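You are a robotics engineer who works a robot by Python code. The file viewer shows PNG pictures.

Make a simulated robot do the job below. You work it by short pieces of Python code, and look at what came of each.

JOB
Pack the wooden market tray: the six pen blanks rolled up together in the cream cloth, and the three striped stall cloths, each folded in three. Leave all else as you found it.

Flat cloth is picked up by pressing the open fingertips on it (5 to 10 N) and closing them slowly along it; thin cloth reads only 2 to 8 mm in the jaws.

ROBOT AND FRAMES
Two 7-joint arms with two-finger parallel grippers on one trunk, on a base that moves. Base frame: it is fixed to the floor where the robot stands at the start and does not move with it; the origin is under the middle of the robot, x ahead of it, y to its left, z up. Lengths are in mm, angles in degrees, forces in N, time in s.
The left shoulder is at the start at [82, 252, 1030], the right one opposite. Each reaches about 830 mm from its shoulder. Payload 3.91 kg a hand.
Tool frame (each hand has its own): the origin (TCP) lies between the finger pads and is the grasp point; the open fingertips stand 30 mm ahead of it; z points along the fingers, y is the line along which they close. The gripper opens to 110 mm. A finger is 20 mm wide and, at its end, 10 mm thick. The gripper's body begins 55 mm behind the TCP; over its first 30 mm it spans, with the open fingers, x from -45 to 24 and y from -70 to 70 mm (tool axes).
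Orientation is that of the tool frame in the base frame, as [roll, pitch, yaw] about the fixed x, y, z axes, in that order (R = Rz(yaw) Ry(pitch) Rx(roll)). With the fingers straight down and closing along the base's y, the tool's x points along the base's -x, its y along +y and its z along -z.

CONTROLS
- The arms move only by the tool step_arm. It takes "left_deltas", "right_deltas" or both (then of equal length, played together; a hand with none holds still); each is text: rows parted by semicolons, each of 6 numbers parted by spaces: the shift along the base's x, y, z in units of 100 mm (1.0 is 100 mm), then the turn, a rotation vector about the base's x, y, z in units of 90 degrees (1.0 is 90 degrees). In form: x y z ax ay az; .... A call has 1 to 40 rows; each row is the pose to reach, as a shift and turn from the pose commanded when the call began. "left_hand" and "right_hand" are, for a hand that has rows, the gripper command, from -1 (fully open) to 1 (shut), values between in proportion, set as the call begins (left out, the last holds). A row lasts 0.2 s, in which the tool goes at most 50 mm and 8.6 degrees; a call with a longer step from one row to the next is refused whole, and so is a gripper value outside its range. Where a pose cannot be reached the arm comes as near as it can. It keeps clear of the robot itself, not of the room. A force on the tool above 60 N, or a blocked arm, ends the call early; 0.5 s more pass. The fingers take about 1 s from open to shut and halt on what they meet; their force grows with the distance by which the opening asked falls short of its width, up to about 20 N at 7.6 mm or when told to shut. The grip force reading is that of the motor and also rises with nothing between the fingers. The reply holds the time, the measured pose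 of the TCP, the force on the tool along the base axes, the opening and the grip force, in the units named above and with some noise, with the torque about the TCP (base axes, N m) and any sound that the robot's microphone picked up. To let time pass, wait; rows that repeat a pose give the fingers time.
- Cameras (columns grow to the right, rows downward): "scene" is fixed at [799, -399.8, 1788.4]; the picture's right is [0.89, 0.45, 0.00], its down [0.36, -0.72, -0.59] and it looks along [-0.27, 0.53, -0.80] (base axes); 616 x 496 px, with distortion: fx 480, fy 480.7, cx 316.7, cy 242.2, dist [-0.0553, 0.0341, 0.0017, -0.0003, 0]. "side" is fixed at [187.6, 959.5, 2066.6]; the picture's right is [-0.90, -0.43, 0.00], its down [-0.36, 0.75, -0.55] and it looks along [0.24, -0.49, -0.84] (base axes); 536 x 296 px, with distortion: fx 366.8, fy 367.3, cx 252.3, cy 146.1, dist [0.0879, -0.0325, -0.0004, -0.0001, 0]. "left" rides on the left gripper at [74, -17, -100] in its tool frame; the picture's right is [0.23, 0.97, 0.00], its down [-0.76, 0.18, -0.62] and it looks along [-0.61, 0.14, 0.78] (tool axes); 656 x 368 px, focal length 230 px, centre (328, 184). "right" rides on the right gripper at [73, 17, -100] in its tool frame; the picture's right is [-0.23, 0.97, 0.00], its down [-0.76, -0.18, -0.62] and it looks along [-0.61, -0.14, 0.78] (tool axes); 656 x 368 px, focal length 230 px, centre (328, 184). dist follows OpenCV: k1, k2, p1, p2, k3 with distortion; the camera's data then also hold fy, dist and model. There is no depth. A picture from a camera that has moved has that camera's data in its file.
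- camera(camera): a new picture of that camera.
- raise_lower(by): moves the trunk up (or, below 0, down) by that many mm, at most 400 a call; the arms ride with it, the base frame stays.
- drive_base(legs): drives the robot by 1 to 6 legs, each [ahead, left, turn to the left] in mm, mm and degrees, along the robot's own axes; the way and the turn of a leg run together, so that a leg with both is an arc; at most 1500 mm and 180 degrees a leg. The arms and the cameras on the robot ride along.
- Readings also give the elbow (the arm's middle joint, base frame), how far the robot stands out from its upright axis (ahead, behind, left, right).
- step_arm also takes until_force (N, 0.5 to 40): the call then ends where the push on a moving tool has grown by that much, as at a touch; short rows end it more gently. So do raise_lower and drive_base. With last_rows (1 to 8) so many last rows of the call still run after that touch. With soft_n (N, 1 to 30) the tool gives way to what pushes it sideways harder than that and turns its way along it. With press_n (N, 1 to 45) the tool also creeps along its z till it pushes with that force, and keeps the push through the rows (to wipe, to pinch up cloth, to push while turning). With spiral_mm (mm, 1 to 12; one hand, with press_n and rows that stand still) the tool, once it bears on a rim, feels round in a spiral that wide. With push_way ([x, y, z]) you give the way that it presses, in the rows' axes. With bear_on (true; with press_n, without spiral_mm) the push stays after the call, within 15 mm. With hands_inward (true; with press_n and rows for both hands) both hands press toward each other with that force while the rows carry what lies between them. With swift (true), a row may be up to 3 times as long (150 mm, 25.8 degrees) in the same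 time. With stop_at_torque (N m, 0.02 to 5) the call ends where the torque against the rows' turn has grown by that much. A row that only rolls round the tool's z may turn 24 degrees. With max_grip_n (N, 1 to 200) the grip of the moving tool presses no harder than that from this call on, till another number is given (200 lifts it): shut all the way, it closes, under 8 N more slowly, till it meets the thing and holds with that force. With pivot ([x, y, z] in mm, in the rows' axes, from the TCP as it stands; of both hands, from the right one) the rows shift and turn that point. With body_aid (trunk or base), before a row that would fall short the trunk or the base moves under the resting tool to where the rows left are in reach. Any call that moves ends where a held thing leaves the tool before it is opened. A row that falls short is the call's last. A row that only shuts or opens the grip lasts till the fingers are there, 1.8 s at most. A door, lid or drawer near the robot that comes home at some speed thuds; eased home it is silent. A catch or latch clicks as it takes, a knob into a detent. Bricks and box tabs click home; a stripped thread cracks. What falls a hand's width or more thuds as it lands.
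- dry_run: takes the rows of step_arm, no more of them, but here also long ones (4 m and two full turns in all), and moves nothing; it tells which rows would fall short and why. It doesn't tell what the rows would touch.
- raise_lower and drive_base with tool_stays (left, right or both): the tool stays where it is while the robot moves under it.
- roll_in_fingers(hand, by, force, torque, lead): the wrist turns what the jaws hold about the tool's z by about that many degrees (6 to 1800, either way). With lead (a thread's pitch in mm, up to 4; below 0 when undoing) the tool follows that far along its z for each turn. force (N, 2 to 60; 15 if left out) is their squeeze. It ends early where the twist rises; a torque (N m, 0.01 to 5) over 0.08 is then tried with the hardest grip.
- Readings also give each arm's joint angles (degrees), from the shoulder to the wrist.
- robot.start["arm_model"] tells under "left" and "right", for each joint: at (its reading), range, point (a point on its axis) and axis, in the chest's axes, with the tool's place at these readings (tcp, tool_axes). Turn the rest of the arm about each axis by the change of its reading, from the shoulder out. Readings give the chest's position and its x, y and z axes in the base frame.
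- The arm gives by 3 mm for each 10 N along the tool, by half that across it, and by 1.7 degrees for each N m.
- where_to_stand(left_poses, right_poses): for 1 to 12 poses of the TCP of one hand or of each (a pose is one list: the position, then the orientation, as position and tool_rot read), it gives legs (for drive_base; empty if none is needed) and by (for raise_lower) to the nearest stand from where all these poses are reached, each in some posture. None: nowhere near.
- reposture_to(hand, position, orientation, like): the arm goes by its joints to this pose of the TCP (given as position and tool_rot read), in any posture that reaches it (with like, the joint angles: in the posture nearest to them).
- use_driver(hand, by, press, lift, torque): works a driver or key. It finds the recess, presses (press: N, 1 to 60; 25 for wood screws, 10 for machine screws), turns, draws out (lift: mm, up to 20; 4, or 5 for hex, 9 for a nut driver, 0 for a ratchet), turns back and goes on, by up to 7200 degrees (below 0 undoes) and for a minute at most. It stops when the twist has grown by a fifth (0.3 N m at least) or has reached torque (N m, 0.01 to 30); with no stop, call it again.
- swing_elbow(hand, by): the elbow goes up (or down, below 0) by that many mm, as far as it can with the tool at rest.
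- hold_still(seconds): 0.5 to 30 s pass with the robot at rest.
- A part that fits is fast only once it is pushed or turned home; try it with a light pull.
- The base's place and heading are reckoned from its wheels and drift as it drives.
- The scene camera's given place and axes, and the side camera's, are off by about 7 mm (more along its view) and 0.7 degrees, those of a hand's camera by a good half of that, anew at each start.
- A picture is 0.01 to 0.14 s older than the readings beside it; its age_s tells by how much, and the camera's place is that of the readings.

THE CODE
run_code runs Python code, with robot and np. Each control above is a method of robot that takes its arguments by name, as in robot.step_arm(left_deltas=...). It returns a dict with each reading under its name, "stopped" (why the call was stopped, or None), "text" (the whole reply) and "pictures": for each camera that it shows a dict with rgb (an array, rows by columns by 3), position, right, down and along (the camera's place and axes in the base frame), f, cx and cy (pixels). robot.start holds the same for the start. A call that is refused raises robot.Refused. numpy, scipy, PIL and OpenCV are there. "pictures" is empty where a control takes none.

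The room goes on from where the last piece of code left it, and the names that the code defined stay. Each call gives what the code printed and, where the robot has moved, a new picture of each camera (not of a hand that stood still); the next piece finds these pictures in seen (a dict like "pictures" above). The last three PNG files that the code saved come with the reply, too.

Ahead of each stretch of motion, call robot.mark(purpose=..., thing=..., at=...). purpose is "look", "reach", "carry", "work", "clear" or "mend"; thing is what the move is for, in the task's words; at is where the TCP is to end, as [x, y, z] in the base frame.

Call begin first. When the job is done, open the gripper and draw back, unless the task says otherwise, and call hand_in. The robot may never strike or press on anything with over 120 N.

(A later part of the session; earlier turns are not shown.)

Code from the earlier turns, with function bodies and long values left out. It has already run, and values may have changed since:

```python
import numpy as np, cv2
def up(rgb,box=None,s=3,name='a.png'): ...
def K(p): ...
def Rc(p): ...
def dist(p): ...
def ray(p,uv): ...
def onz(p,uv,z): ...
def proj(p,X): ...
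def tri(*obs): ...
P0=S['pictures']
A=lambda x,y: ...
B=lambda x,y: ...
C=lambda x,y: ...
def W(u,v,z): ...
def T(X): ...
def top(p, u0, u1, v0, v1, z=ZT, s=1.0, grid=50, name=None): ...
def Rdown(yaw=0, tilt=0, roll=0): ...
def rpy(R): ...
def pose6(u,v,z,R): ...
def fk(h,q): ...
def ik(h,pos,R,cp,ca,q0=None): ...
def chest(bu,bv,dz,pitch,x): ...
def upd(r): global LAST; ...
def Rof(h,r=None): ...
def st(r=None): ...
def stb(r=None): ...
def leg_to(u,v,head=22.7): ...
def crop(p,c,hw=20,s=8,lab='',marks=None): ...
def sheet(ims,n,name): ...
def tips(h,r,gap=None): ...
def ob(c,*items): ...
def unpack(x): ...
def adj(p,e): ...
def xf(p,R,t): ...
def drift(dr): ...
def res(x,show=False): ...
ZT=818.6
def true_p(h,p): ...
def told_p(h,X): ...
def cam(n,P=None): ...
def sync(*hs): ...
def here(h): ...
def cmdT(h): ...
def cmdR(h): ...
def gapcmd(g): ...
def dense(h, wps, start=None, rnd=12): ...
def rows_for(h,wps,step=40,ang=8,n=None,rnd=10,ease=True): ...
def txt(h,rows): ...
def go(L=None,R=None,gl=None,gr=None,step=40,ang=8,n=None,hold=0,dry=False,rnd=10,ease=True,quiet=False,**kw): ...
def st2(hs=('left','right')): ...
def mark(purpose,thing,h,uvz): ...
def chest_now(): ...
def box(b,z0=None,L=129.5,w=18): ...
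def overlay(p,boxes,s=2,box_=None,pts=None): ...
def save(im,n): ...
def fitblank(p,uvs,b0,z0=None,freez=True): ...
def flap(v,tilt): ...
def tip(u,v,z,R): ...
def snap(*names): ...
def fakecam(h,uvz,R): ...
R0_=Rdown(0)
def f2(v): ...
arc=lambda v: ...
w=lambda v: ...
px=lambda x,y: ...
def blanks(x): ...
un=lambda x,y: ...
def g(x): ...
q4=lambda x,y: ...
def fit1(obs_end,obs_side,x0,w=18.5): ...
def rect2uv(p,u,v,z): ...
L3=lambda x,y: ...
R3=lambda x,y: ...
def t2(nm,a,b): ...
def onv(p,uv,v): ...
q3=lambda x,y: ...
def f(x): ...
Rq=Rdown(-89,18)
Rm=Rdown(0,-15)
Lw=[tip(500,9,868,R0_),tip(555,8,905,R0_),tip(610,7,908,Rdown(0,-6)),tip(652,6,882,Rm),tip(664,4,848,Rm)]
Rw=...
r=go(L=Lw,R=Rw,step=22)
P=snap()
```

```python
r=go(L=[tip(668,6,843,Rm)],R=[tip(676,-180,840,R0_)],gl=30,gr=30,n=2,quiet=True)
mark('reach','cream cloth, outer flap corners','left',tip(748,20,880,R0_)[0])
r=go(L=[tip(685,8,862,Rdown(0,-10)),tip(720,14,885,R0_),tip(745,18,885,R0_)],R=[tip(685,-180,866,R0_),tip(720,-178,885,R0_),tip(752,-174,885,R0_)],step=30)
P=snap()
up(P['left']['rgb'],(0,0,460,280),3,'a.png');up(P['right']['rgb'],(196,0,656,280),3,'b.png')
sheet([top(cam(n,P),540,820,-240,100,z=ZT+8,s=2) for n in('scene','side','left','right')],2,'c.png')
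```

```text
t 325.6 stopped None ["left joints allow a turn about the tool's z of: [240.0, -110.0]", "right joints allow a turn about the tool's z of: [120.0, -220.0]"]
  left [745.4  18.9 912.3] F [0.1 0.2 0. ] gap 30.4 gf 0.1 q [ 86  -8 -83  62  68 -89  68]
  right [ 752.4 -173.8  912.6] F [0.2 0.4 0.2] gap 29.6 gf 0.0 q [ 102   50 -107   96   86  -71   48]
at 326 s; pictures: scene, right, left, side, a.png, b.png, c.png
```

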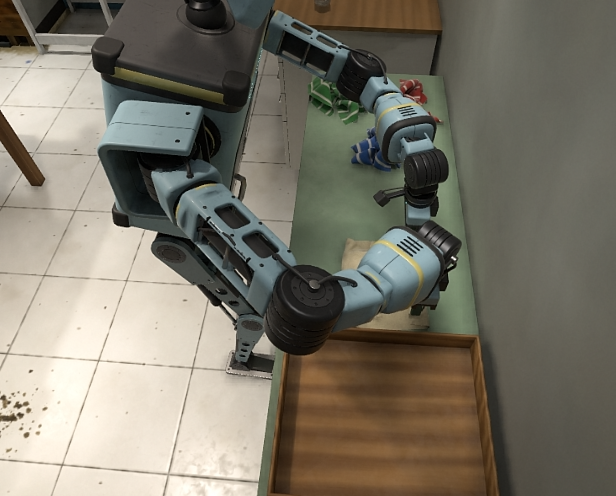

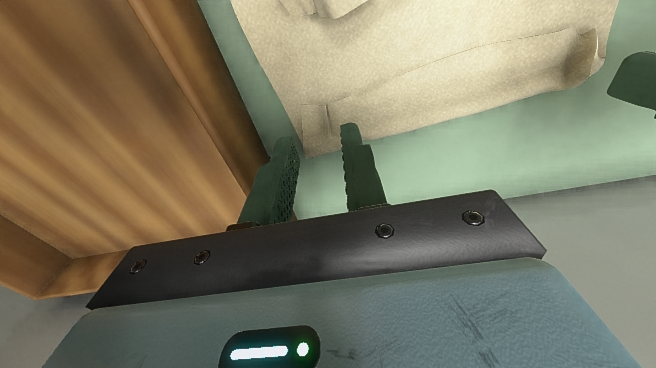

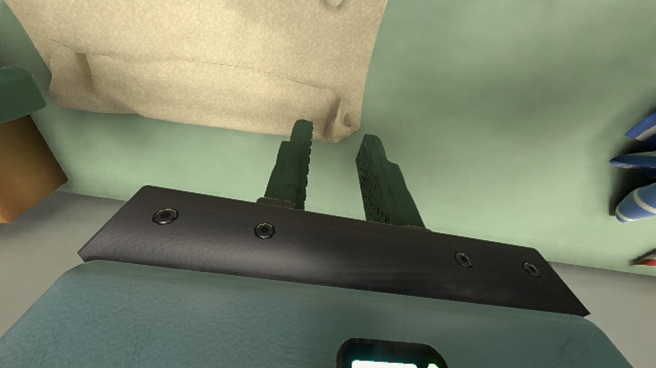

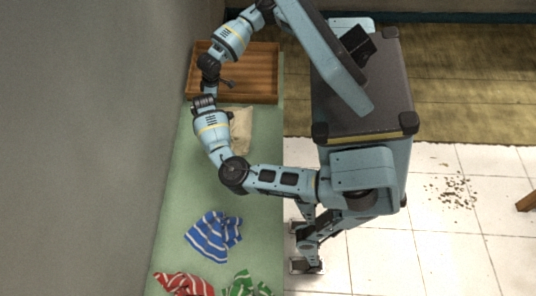

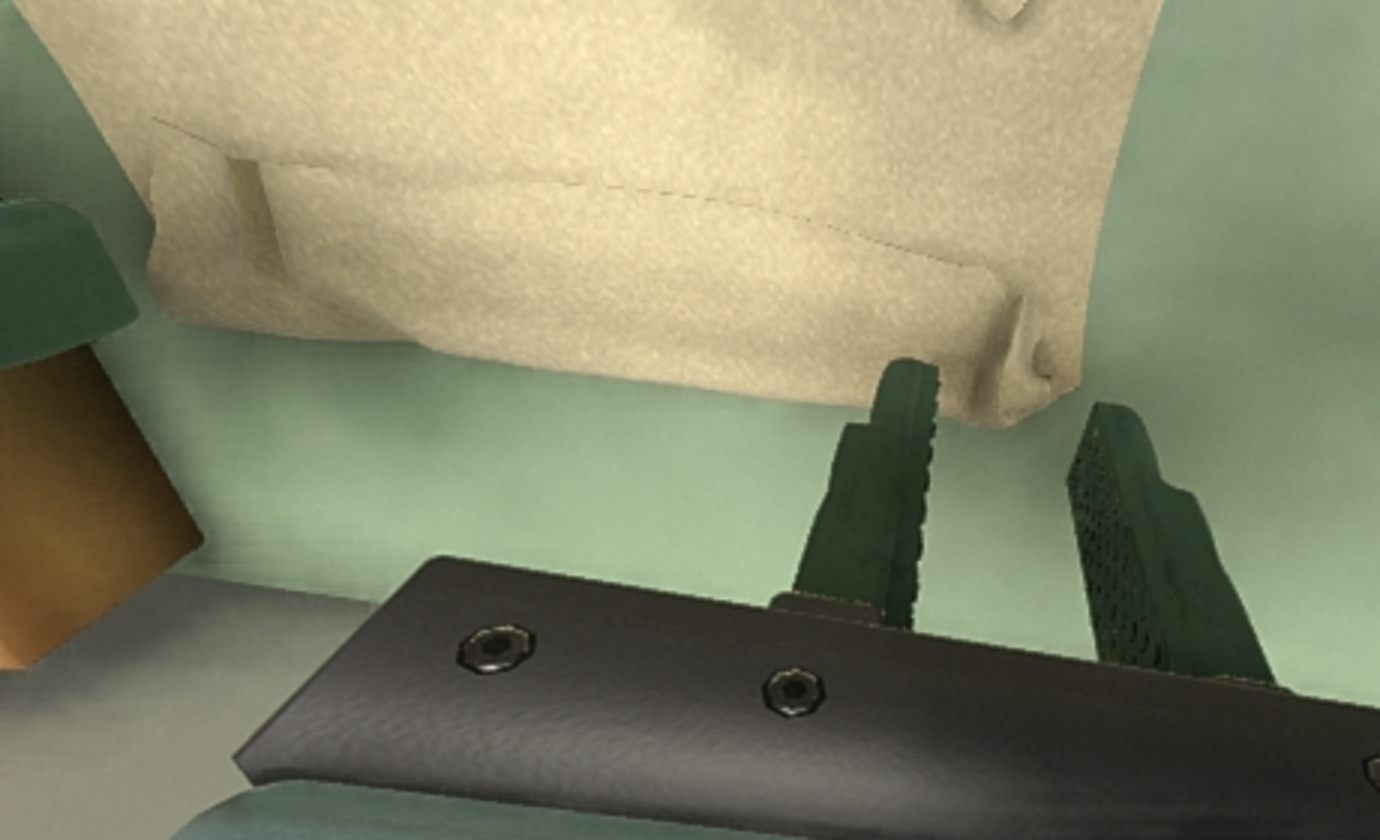

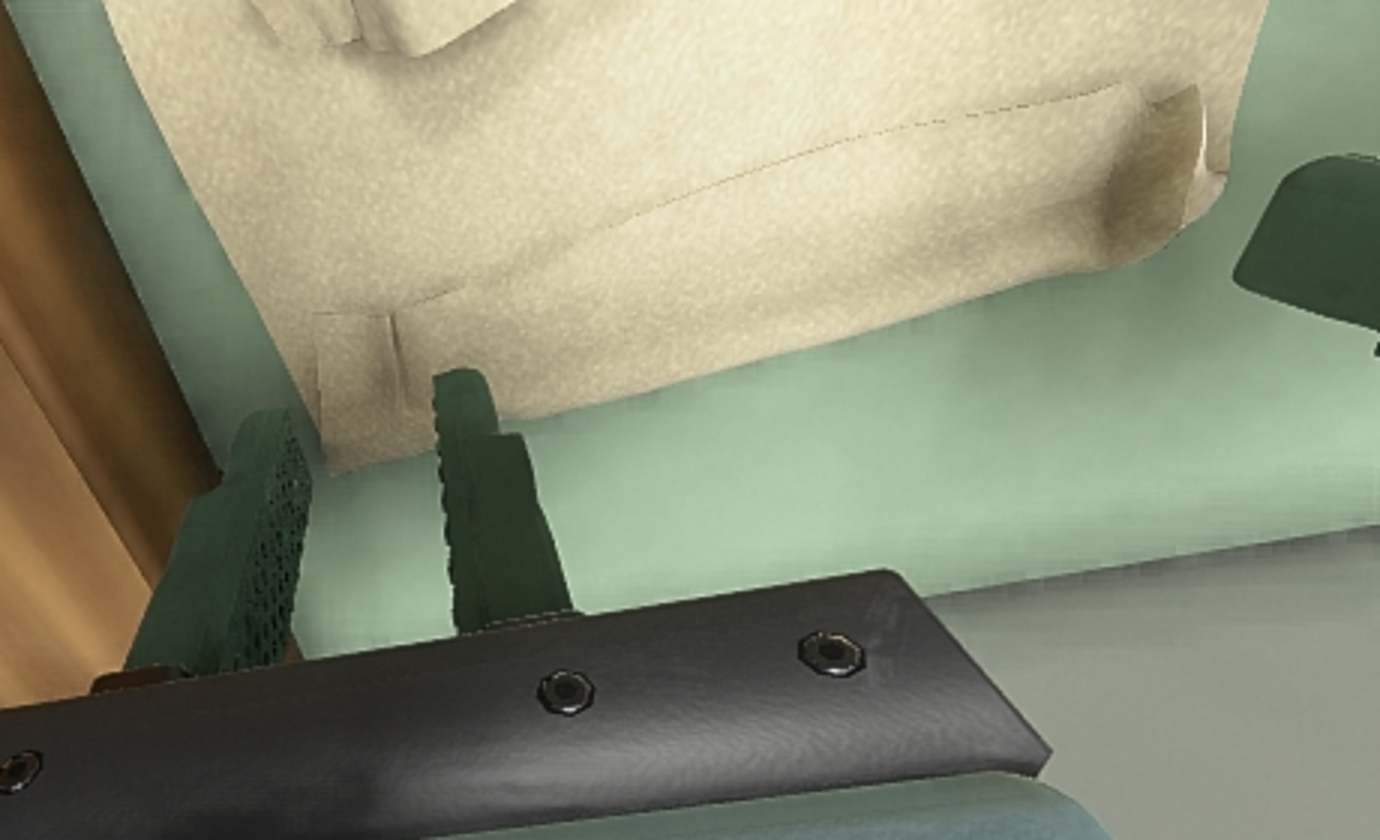

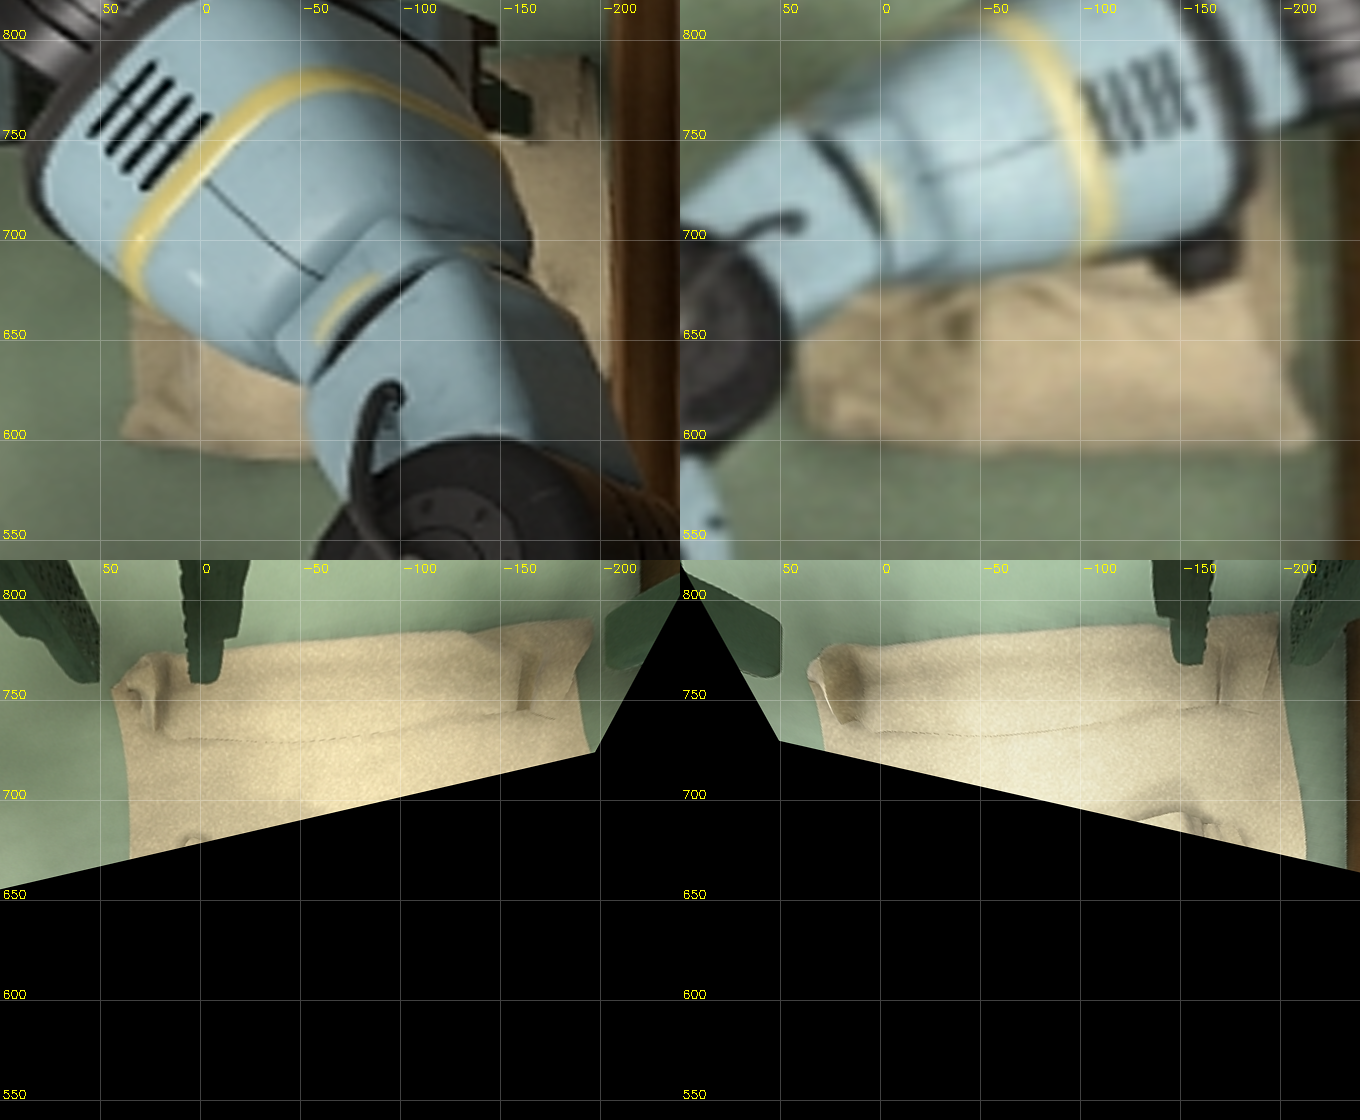

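```python
mark('reach','cream cloth, outer flap corners','left',tip(749,21,826,R0_)[0])
r=go(L=[tip(749,21,826.5,R0_)],R=[tip(759,-169,828,R0_)],n=3)
r=go(L=[],R=[],gl=0,gr=0,n=4,max_grip_n=20)
P=snap('left','right')
sheet([cv2.resize(P[n]['rgb'][0:220,180:480],None,fx=2.5,fy=2.5,interpolation=cv2.INTER_CUBIC) for n in('right','left')],2,'a.png')
```

```text
t 326.7 stopped None ["left joints allow a turn about the tool's z of: [240.0, -110.0]", "right joints allow a turn about the tool's z of: [120.0, -210.0]"]
  left [749.1  22.  853.5] F [0.2 0.1 0.1] gap 30.4 gf 0.1 q [ 80 -10 -85  54  65 -83  64]
  right [ 760.2 -169.5  855.5] F [-0.1  0.4  0.1] gap 29.6 gf 0.2 q [  96   45 -109   89   83  -64   46]
t 332.4 stopped None ["left joints allow a turn about the tool's z of: [240.0, -110.0]", "right joints allow a turn about the tool's z of: [120.0, -210.0]"]
  left [748.8  20.9 853.4] F [ 0.6 -2.5  0.1] gap 2.5 gf 7.2 q [ 80 -10 -85  54  65 -83  64]
  right [ 759.4 -168.5  855.2] F [-0.2  3.   0. ] gap 2.1 gf 7.8 q [  96   45 -109   90   83  -64   46]
at 332 s; pictures: scene, right, left, side, a.png
```

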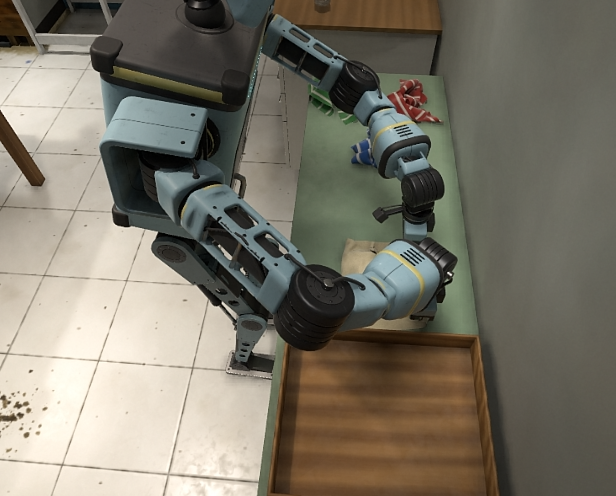

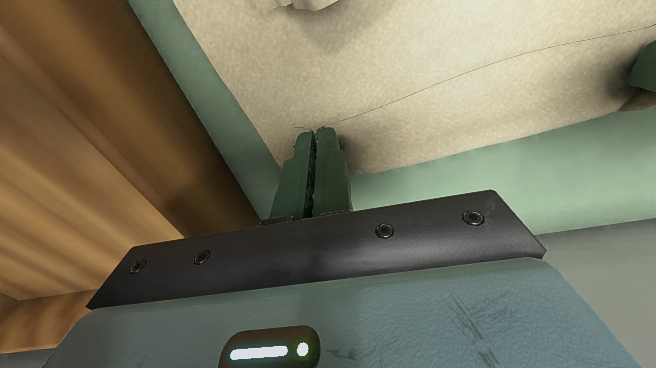

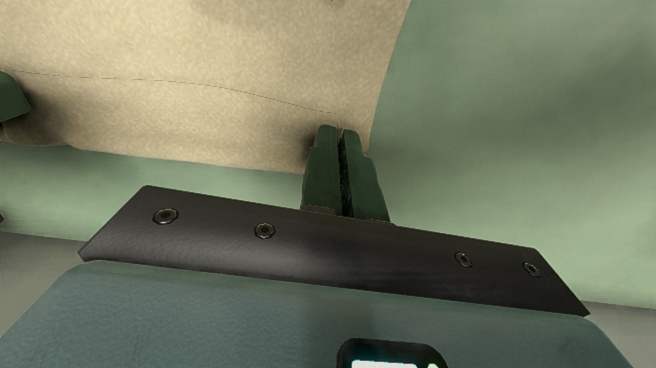

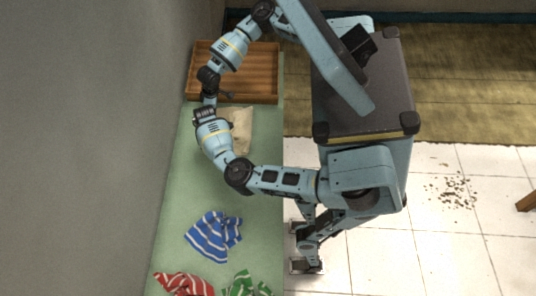

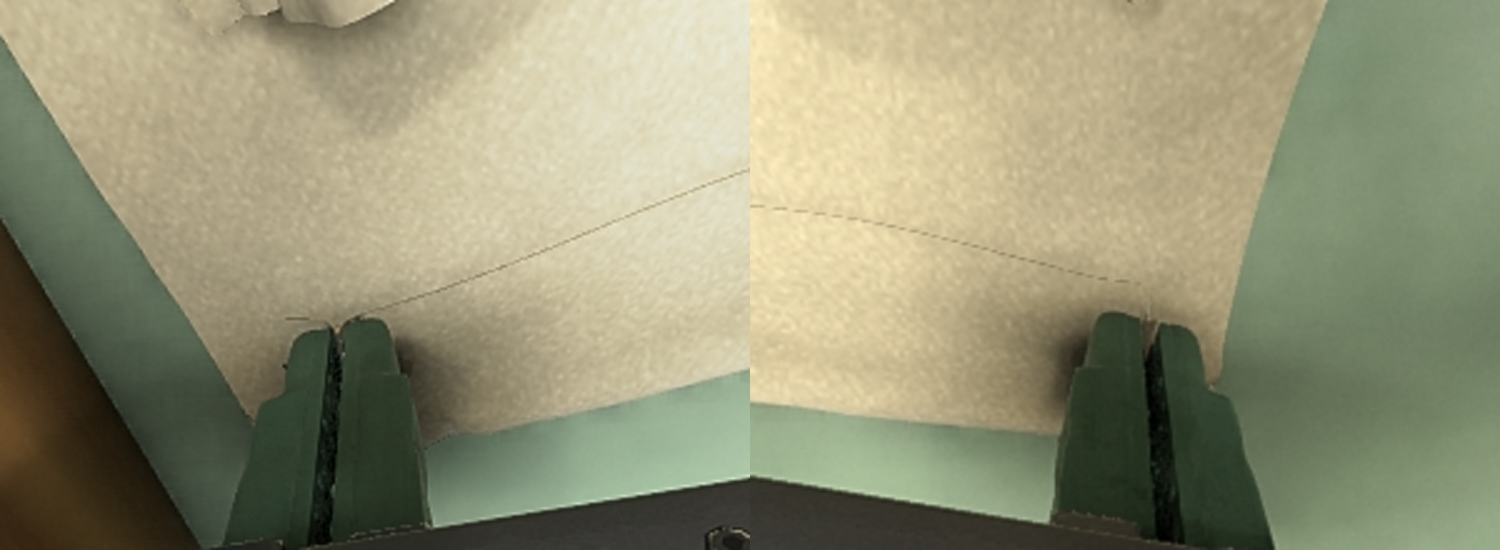

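```python
Lw=[tip(748,16,870,R0_),tip(730,14,920,R0_),tip(690,12,945,R0_),tip(630,10,935,R0_),tip(585,9,897,R0_),tip(562,8,852,R0_),tip(558,8,830,R0_)]
Rw=[tip(757,-166,870,R0_),tip(735,-168,920,R0_),tip(692,-170,945,R0_),tip(630,-172,935,R0_),tip(585,-172,897,R0_),tip(562,-172,852,R0_),tip(558,-172,832,R0_)]
mark('work','cream cloth, outer flap round the pen blanks','left',tip(558,8,830,R0_)[0])
r=go(L=Lw,R=Rw,step=24)
P=snap()
up(P['left']['rgb'],(0,0,460,280),3,'a.png');up(P['right']['rgb'],(196,0,656,280),3,'b.png')
sheet([top(cam(n,P),500,780,-240,100,z=ZT+20,s=2) for n in('scene','side')],2,'c.png')
```

```text
t 336.1 stopped None ["left joints allow a turn about the tool's z of: [280.0, -100.0]", "right joints allow a turn about the tool's z of: [100.0, -250.0]"]
  left [558.5   8.8 857.5] F [ 0.6 -0.5  0.5] gap 2.5 gf 6.4 q [ 75  -4 -94  94  60 -92  99]
  right [ 558.4 -172.2  859.4] F [0.2 0.3 0.2] gap 2.1 gf 8.1 q [  95   66 -118  132   60  -66   73]
at 336 s; pictures: scene, right, left, side, a.png, b.png, c.png
```

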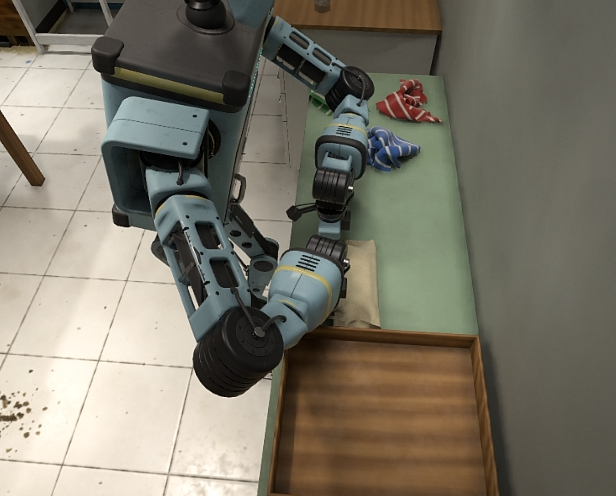

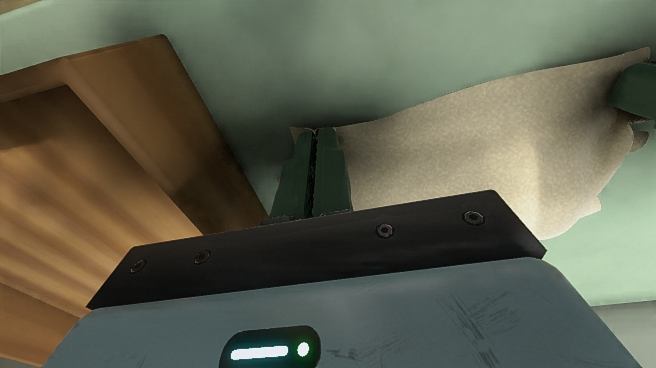

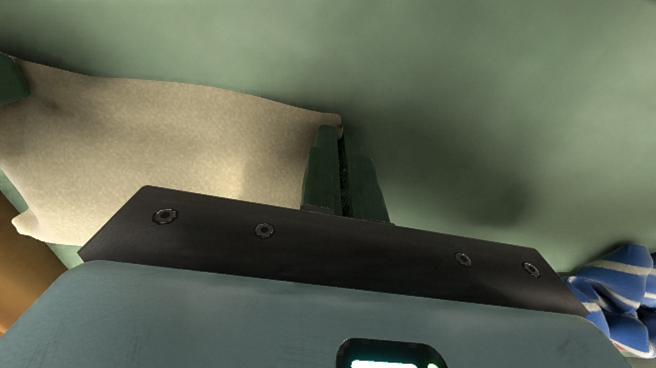

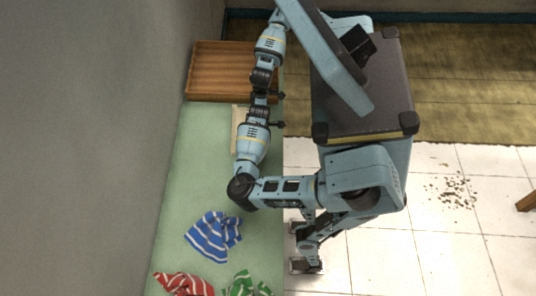

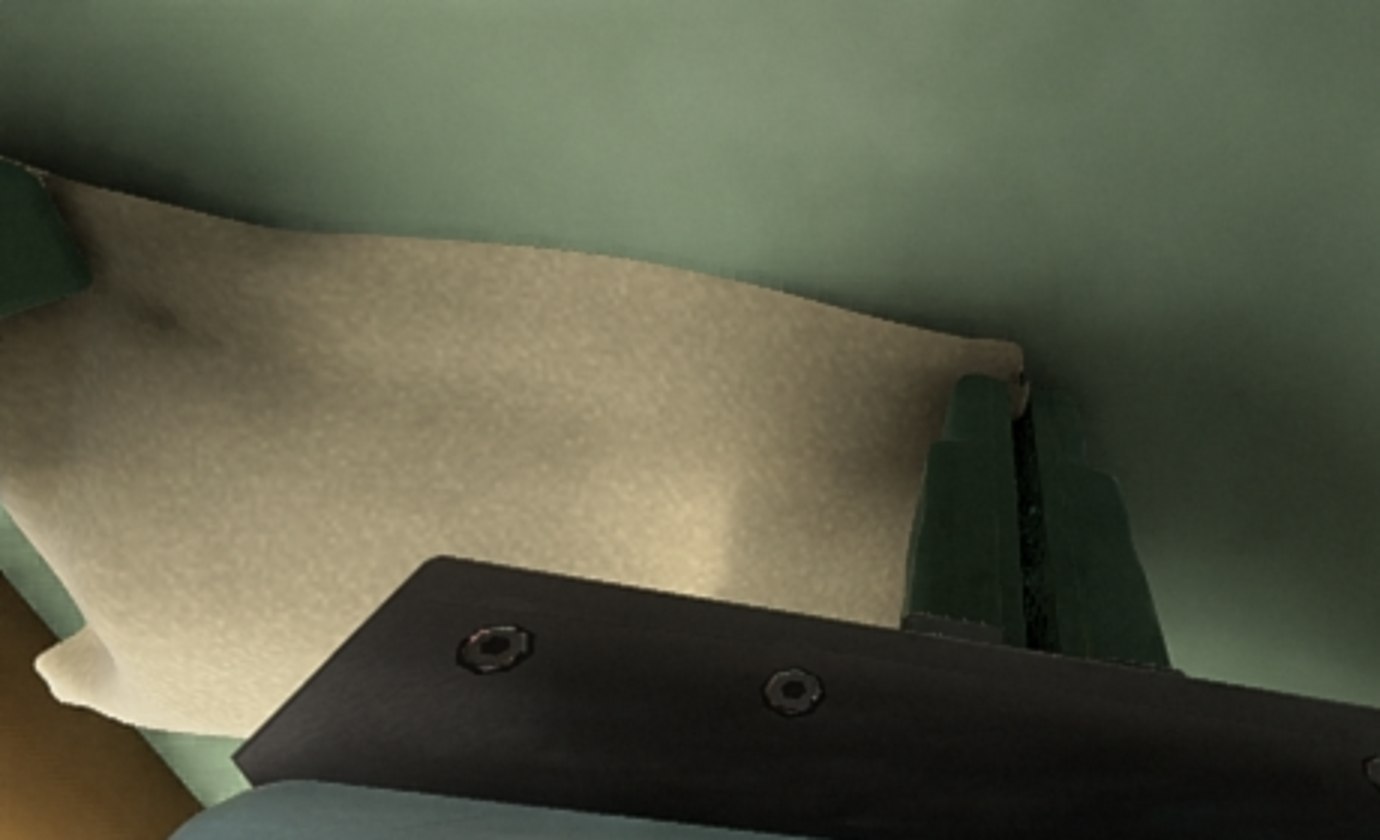

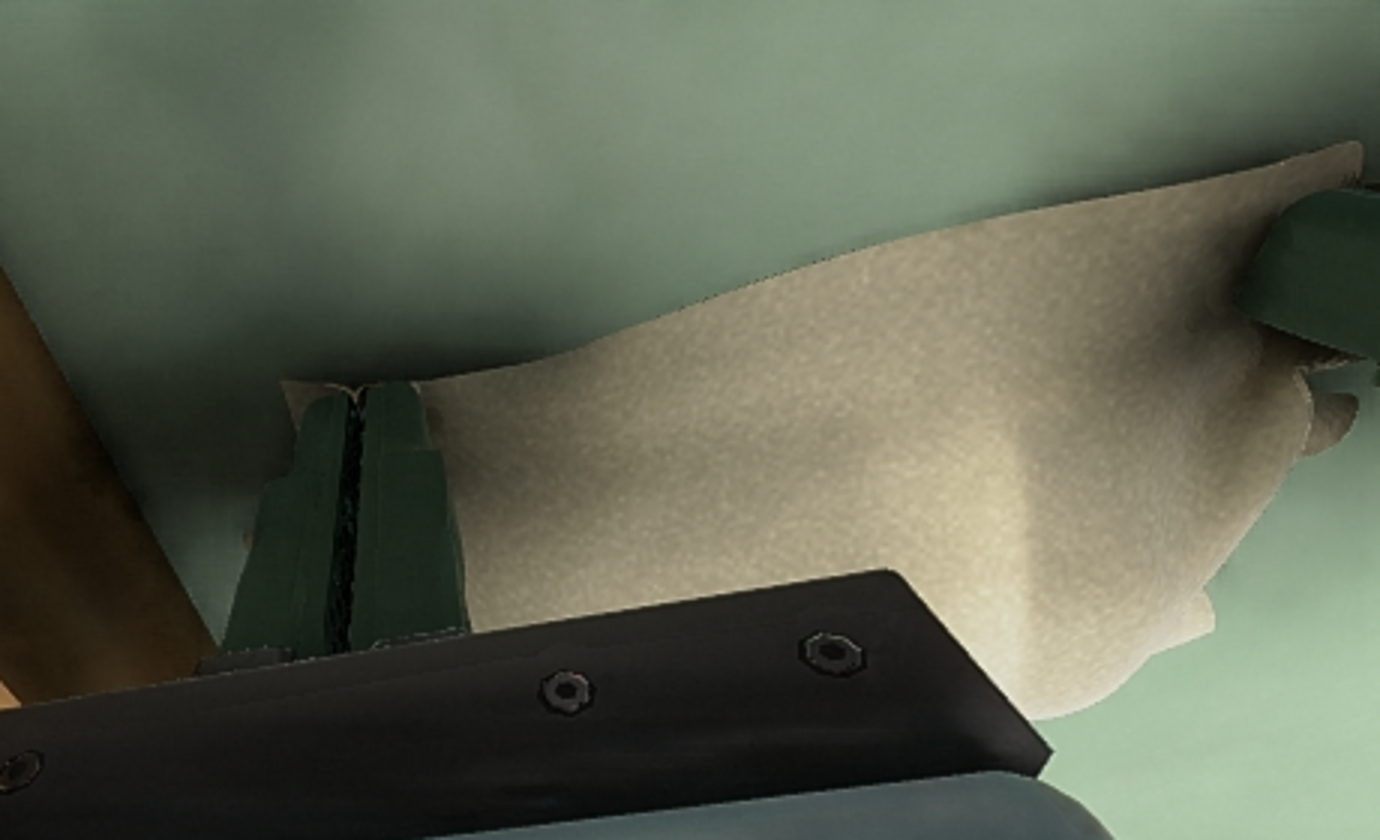

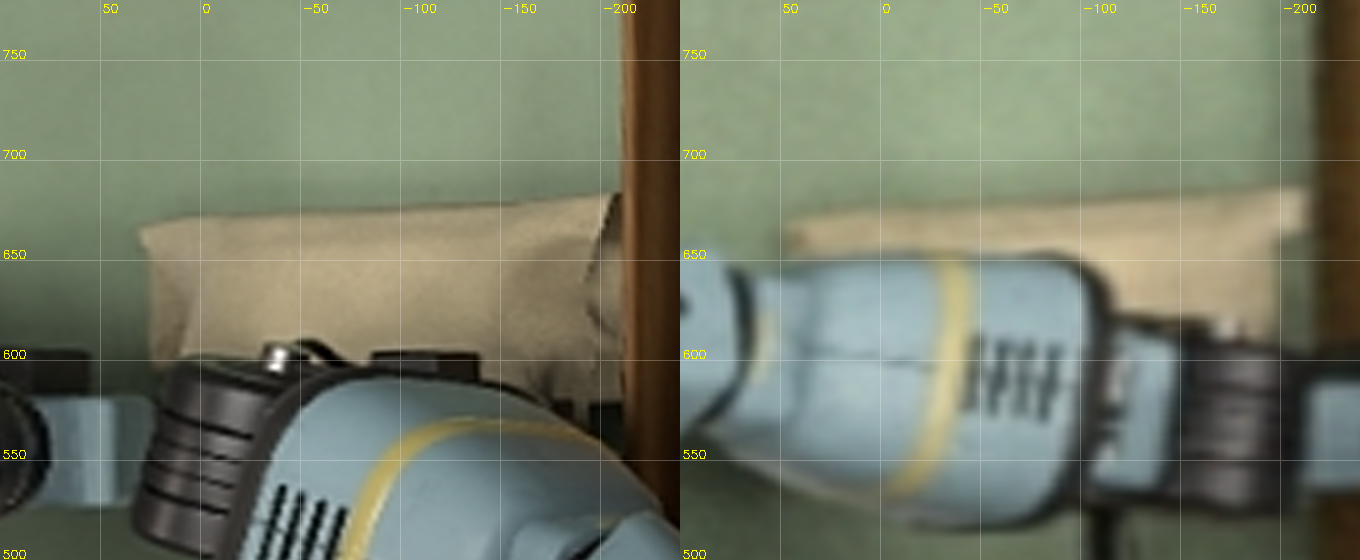

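```python
RL=Rdown(-90,10);RR=Rdown(90,10)
r=go(L=[],R=[],gl=30,gr=30,n=2,quiet=True)
Lw=[tip(558,10,880,R0_),tip(590,25,905,Rdown(-45,5)),tip(628,30,895,RL)]
Rw=[tip(558,-174,880,R0_),tip(592,-190,905,Rdown(45,5)),tip(632,-200,897,RR)]
go(L=Lw,R=Rw,dry=True)
mark('reach','cream roll, both cloth ends','left',tip(628,30,895,RL)[0])
r=go(L=[tip(558,10,865,R0_)],R=[tip(558,-174,865,R0_)],n=1,quiet=True)
r=go(L=Lw[1:],R=Rw[1:],gl=110,gr=110)
P=snap()
up(np.ascontiguousarray(P['left']['rgb'][::-1,::-1]),(110,110,570,368),3,'a.png');up(np.ascontiguousarray(P['right']['rgb'][::-1,::-1]),(110,110,570,368),3,'b.png')
sheet([top(cam(n,P),500,780,-260,100,z=ZT+8,s=2) for n in('scene','side','left','right')],2,'c.png')
```

```text
dry 14 every row is in reach
t 341.0 stopped None ["left joints allow a turn about the tool's z of: [180.0, -190.0]", "right joints allow a turn about the tool's z of: [210.0, -130.0]"]
  left [628.4  36.  921.4] F [-0.  -0.1  0.1] gap 110.0 gf 0.1 q [ 89   7 -94  99  73 -77   4]
  right [ 633. -205.  924.] F [ 0.3  0.4 -0.1] gap 109.6 gf 0.1 q [ 108   72 -116  121   85  -62  -42]
at 341 s; pictures: scene, right, left, side, a.png, b.png, c.png
```

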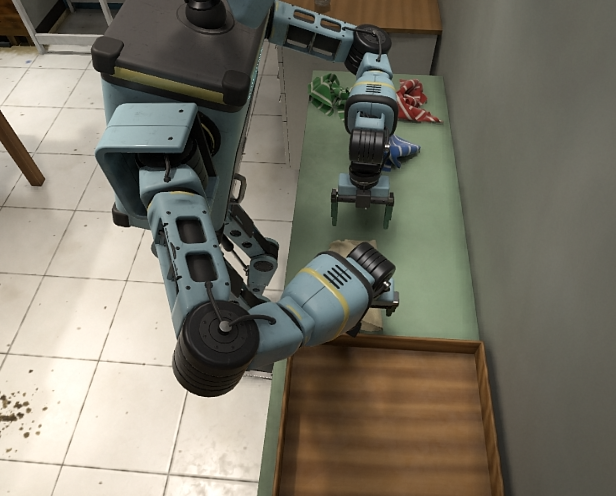

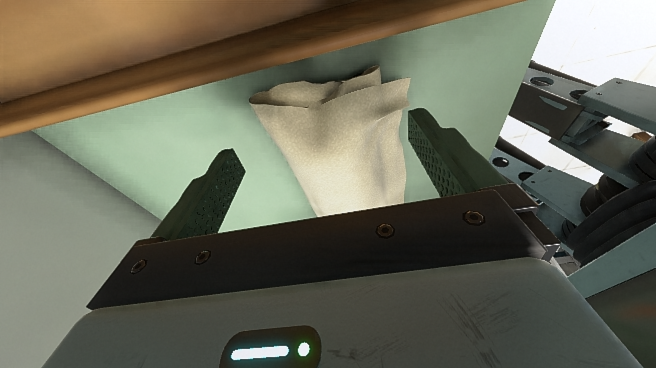

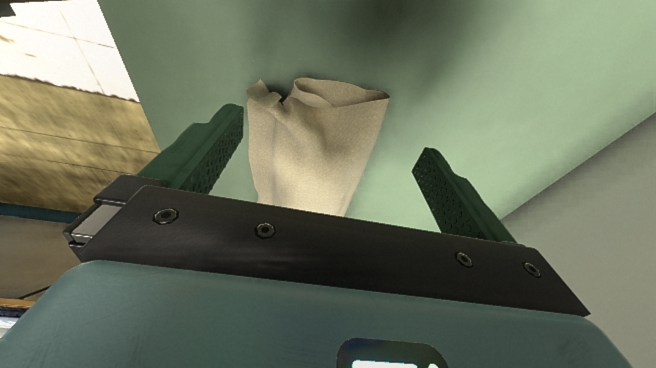

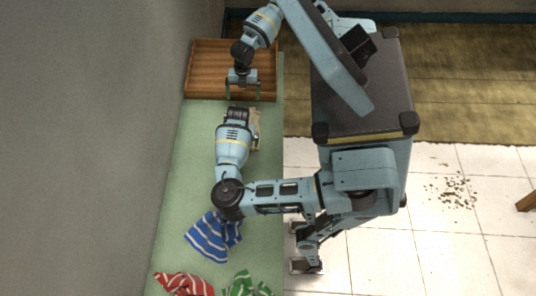

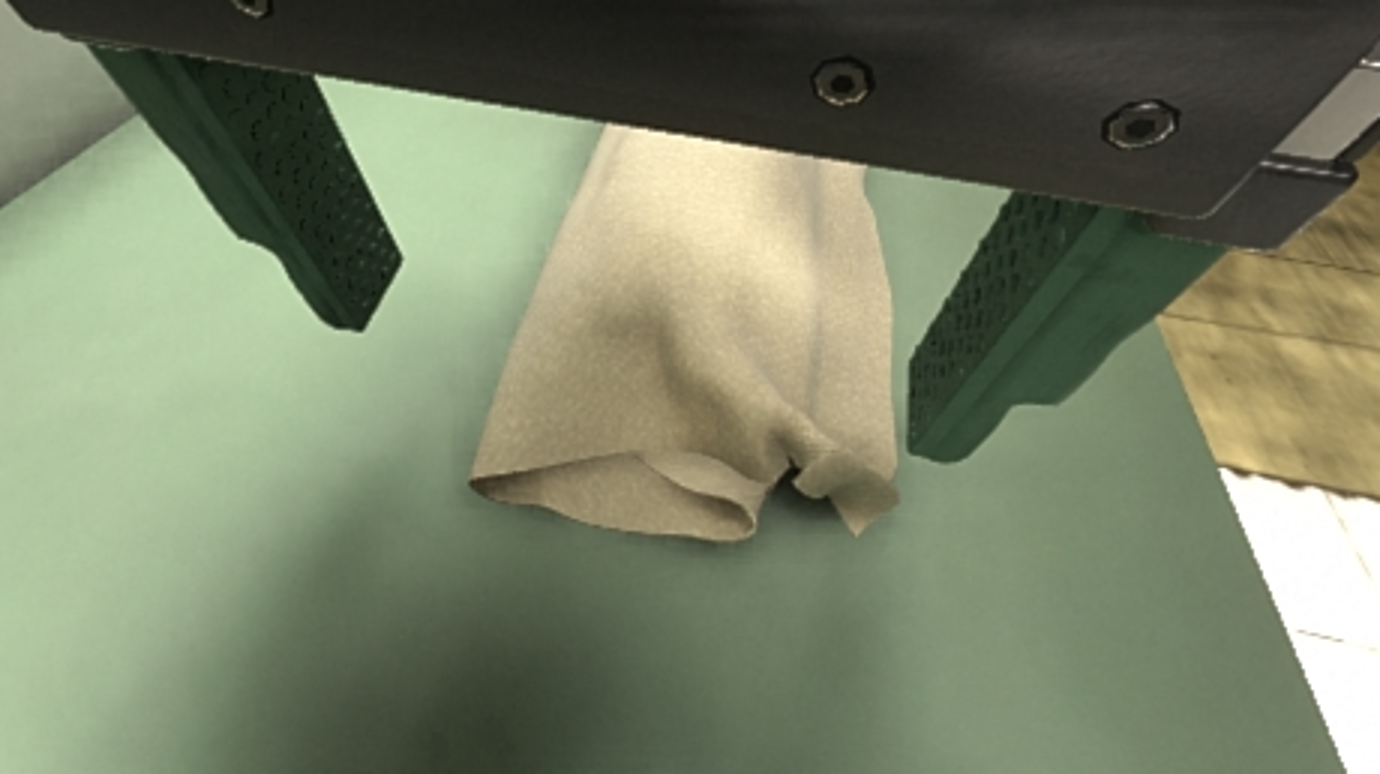

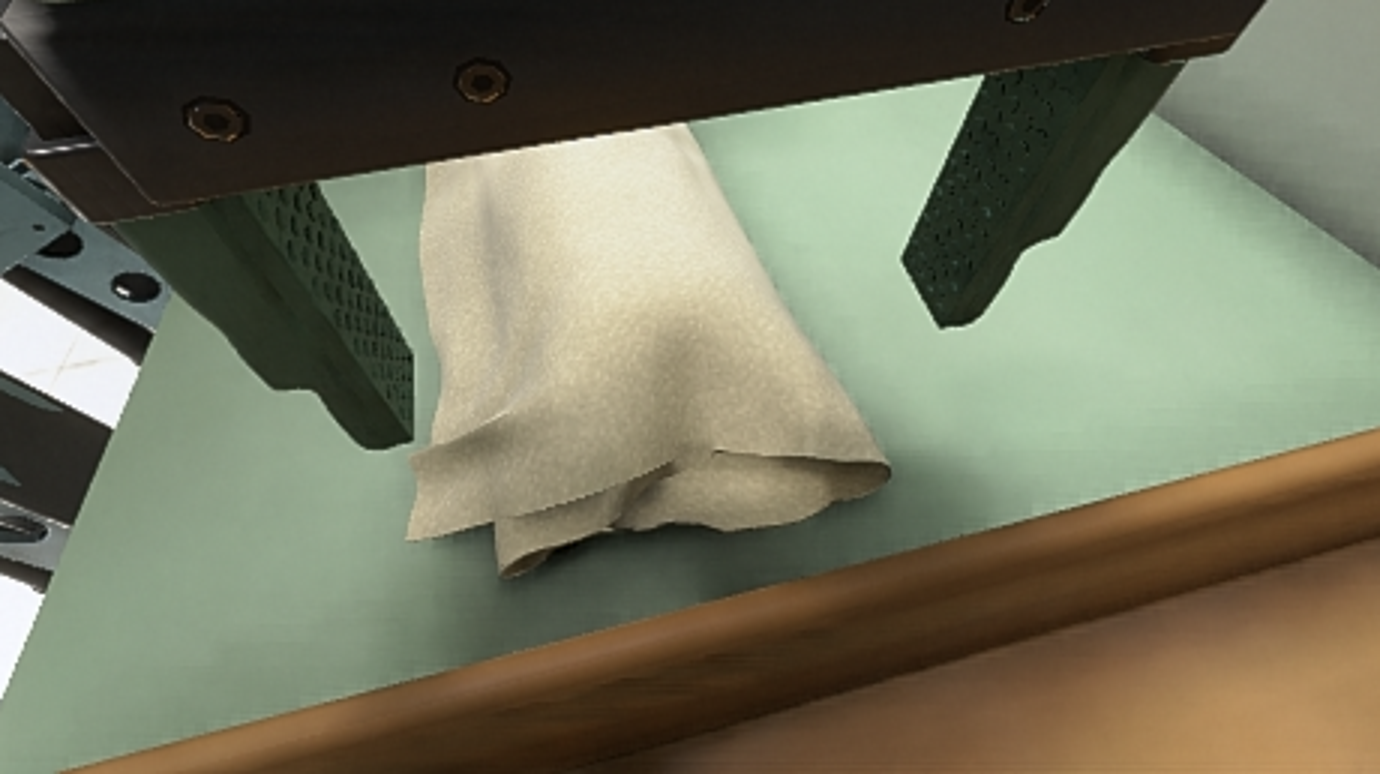

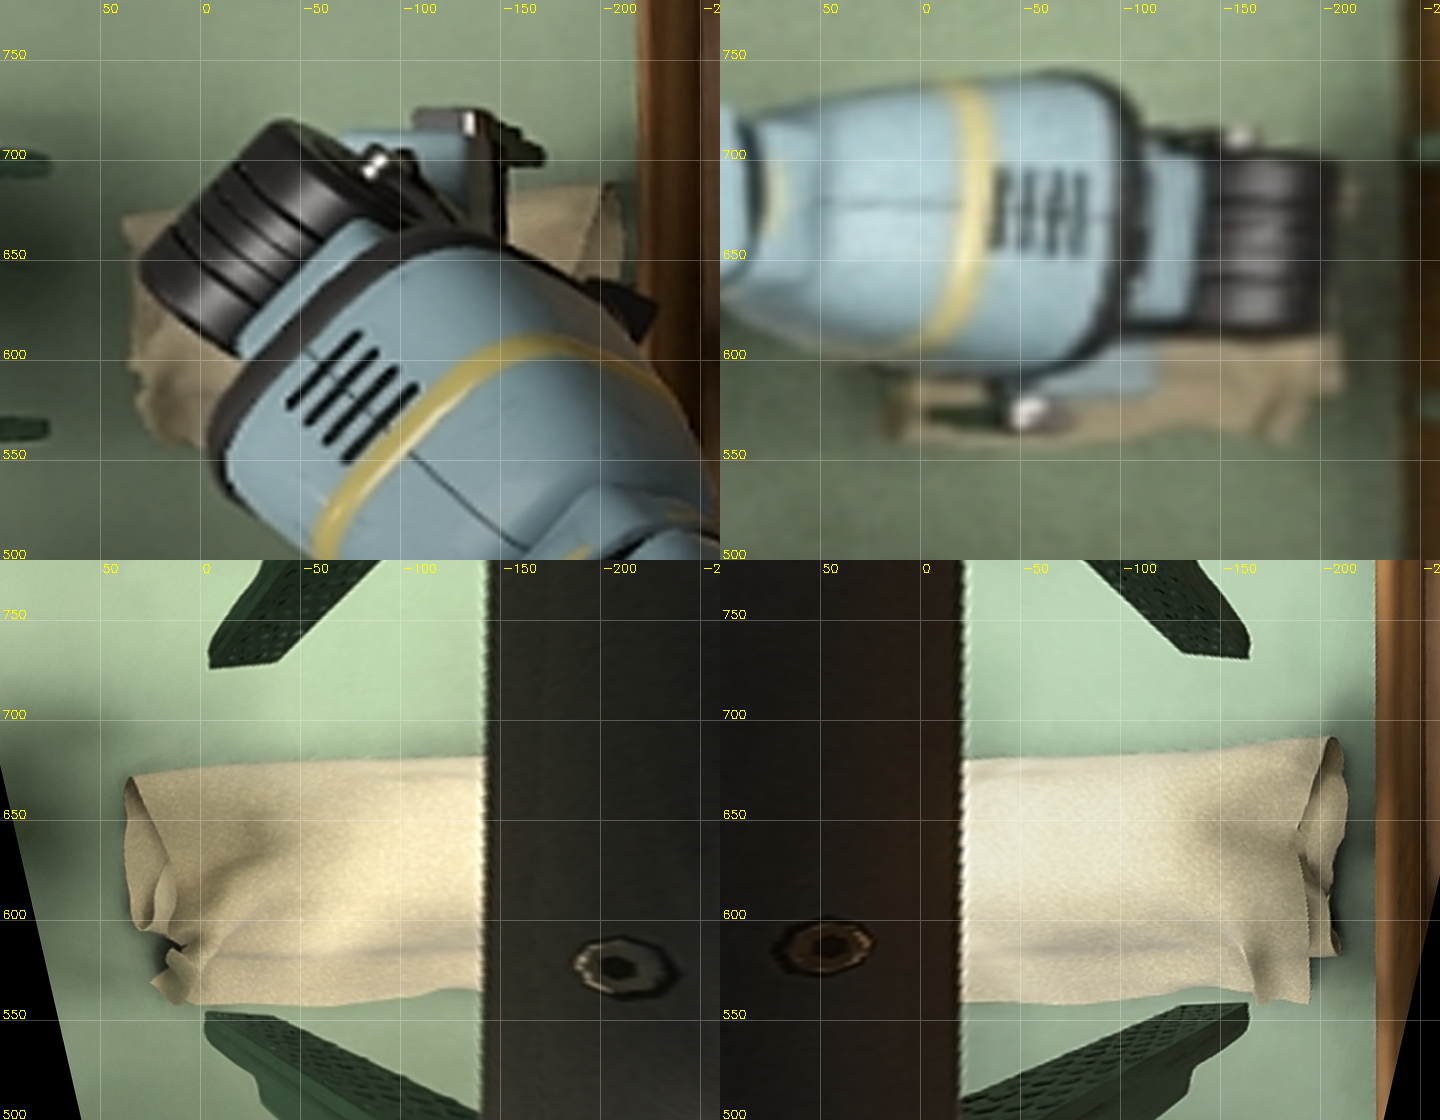

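```python
csn=cam('scene',P)
im0=top(cam('scene',P0),440,920,-620,-180,z=877,s=1.6);im1=top(csn,440,920,-620,-180,z=877,s=1.6)
im2=top(cam('side',P0),440,920,-620,-180,z=877,s=1.6);im3=top(cam('side',P),440,920,-620,-180,z=877,s=1.6)
sheet([im0,im1,im2,im3],2,'a.png')
```

```text
at 341 s; pictures: a.png
```

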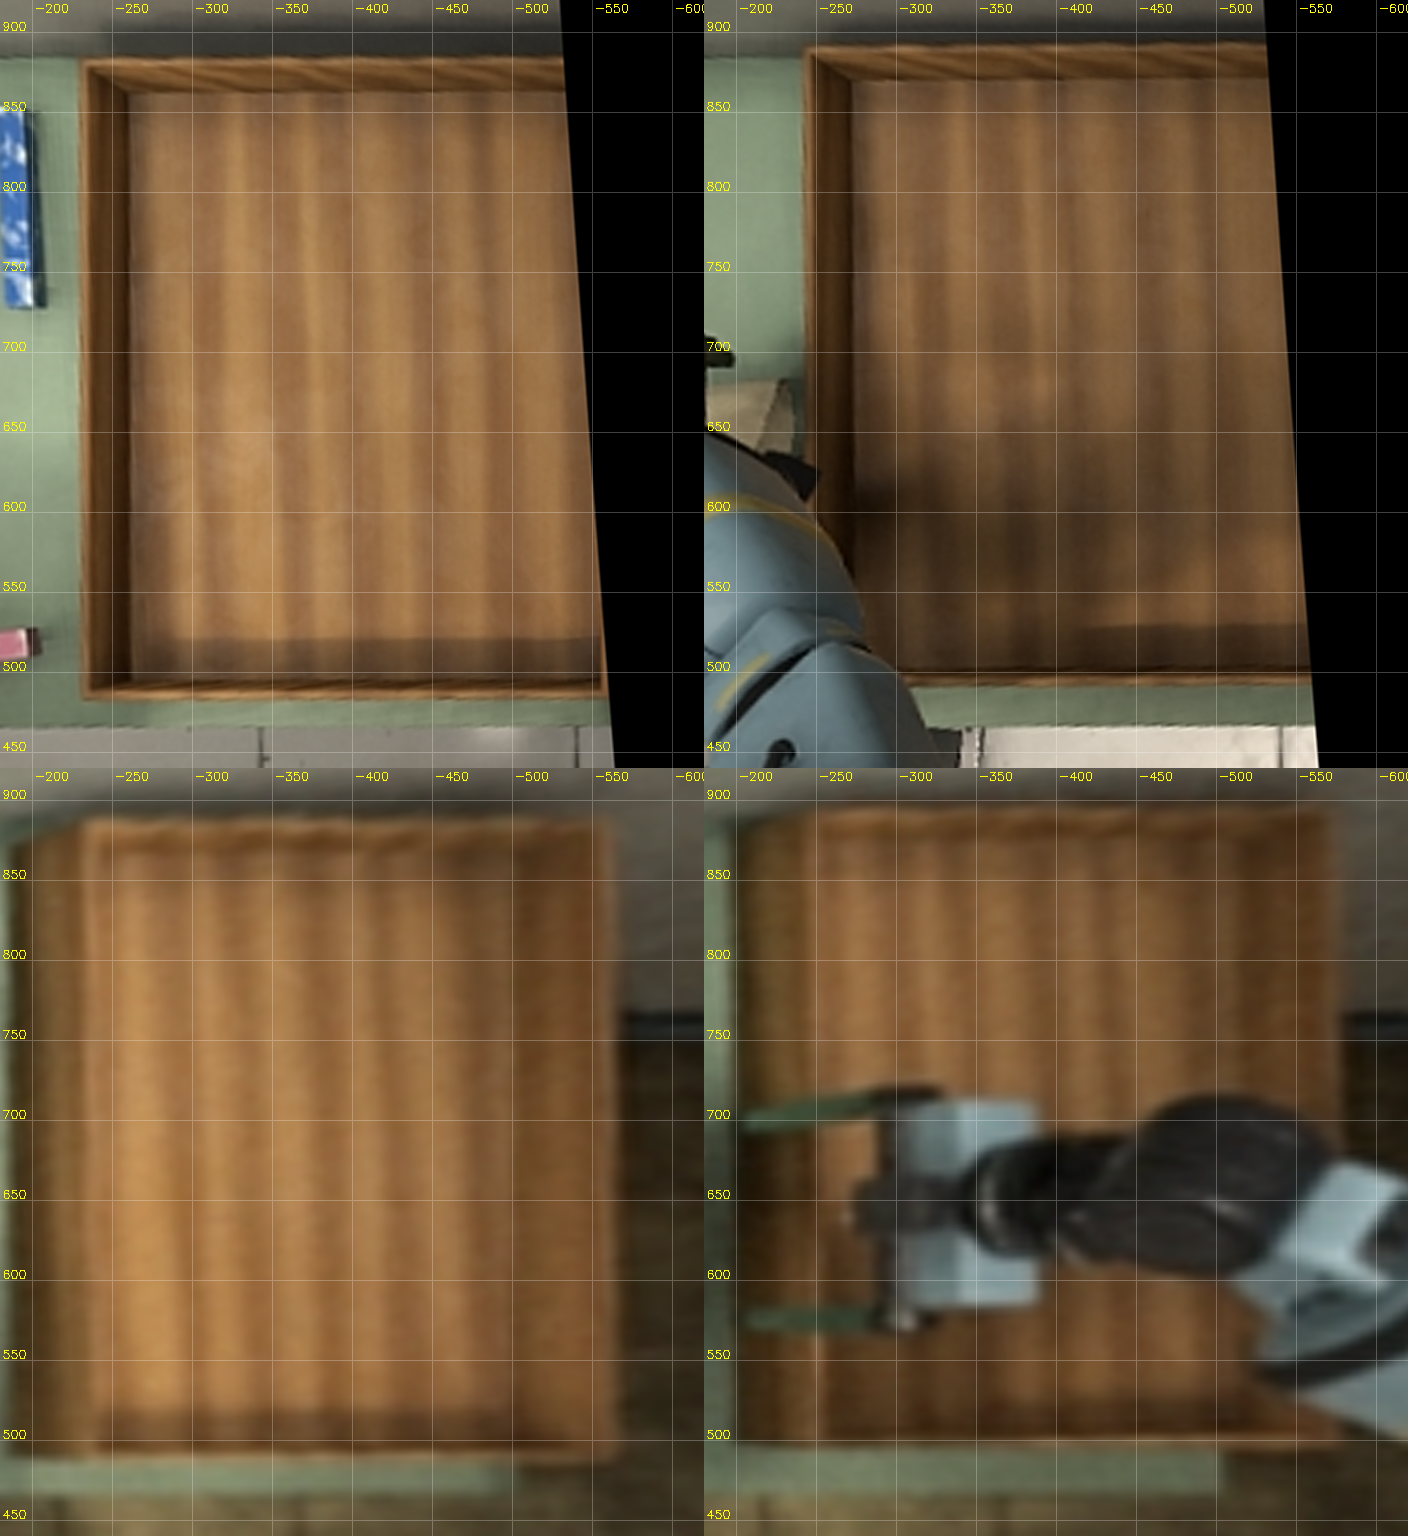

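```python
RL=Rdown(-90,3);RR=Rdown(90,3)
mark('reach','cream roll, both cloth ends','left',tip(619,10,825,RL)[0])
r=go(L=[tip(620,14,865,RL),tip(619,10,825,RL)],R=[tip(635,-192,865,RR),tip(635,-190,827,RR)],step=25)
P=snap('left','right')
sheet([cv2.resize(np.ascontiguousarray(P[n]['rgb'][::-1,::-1])[130:368,140:520],None,fx=2,fy=2,interpolation=cv2.INTER_CUBIC) for n in('left','right')],2,'a.png')
```

```text
t 342.5 stopped None ["left joints allow a turn about the tool's z of: [180.0, -200.0]", "right joints allow a turn about the tool's z of: [200.0, -140.0]"]
  left [619.   12.6 851.9] F [ 0.1 -0.2  0.5] gap 110.0 gf 0.0 q [  84   -2 -100   87   69  -78    3]
  right [ 635.6 -192.8  854.3] F [0.2 0.3 0.3] gap 109.6 gf 0.0 q [ 101   62 -121  116   73  -58  -32]
at 342 s; pictures: scene, right, left, side, a.png
```

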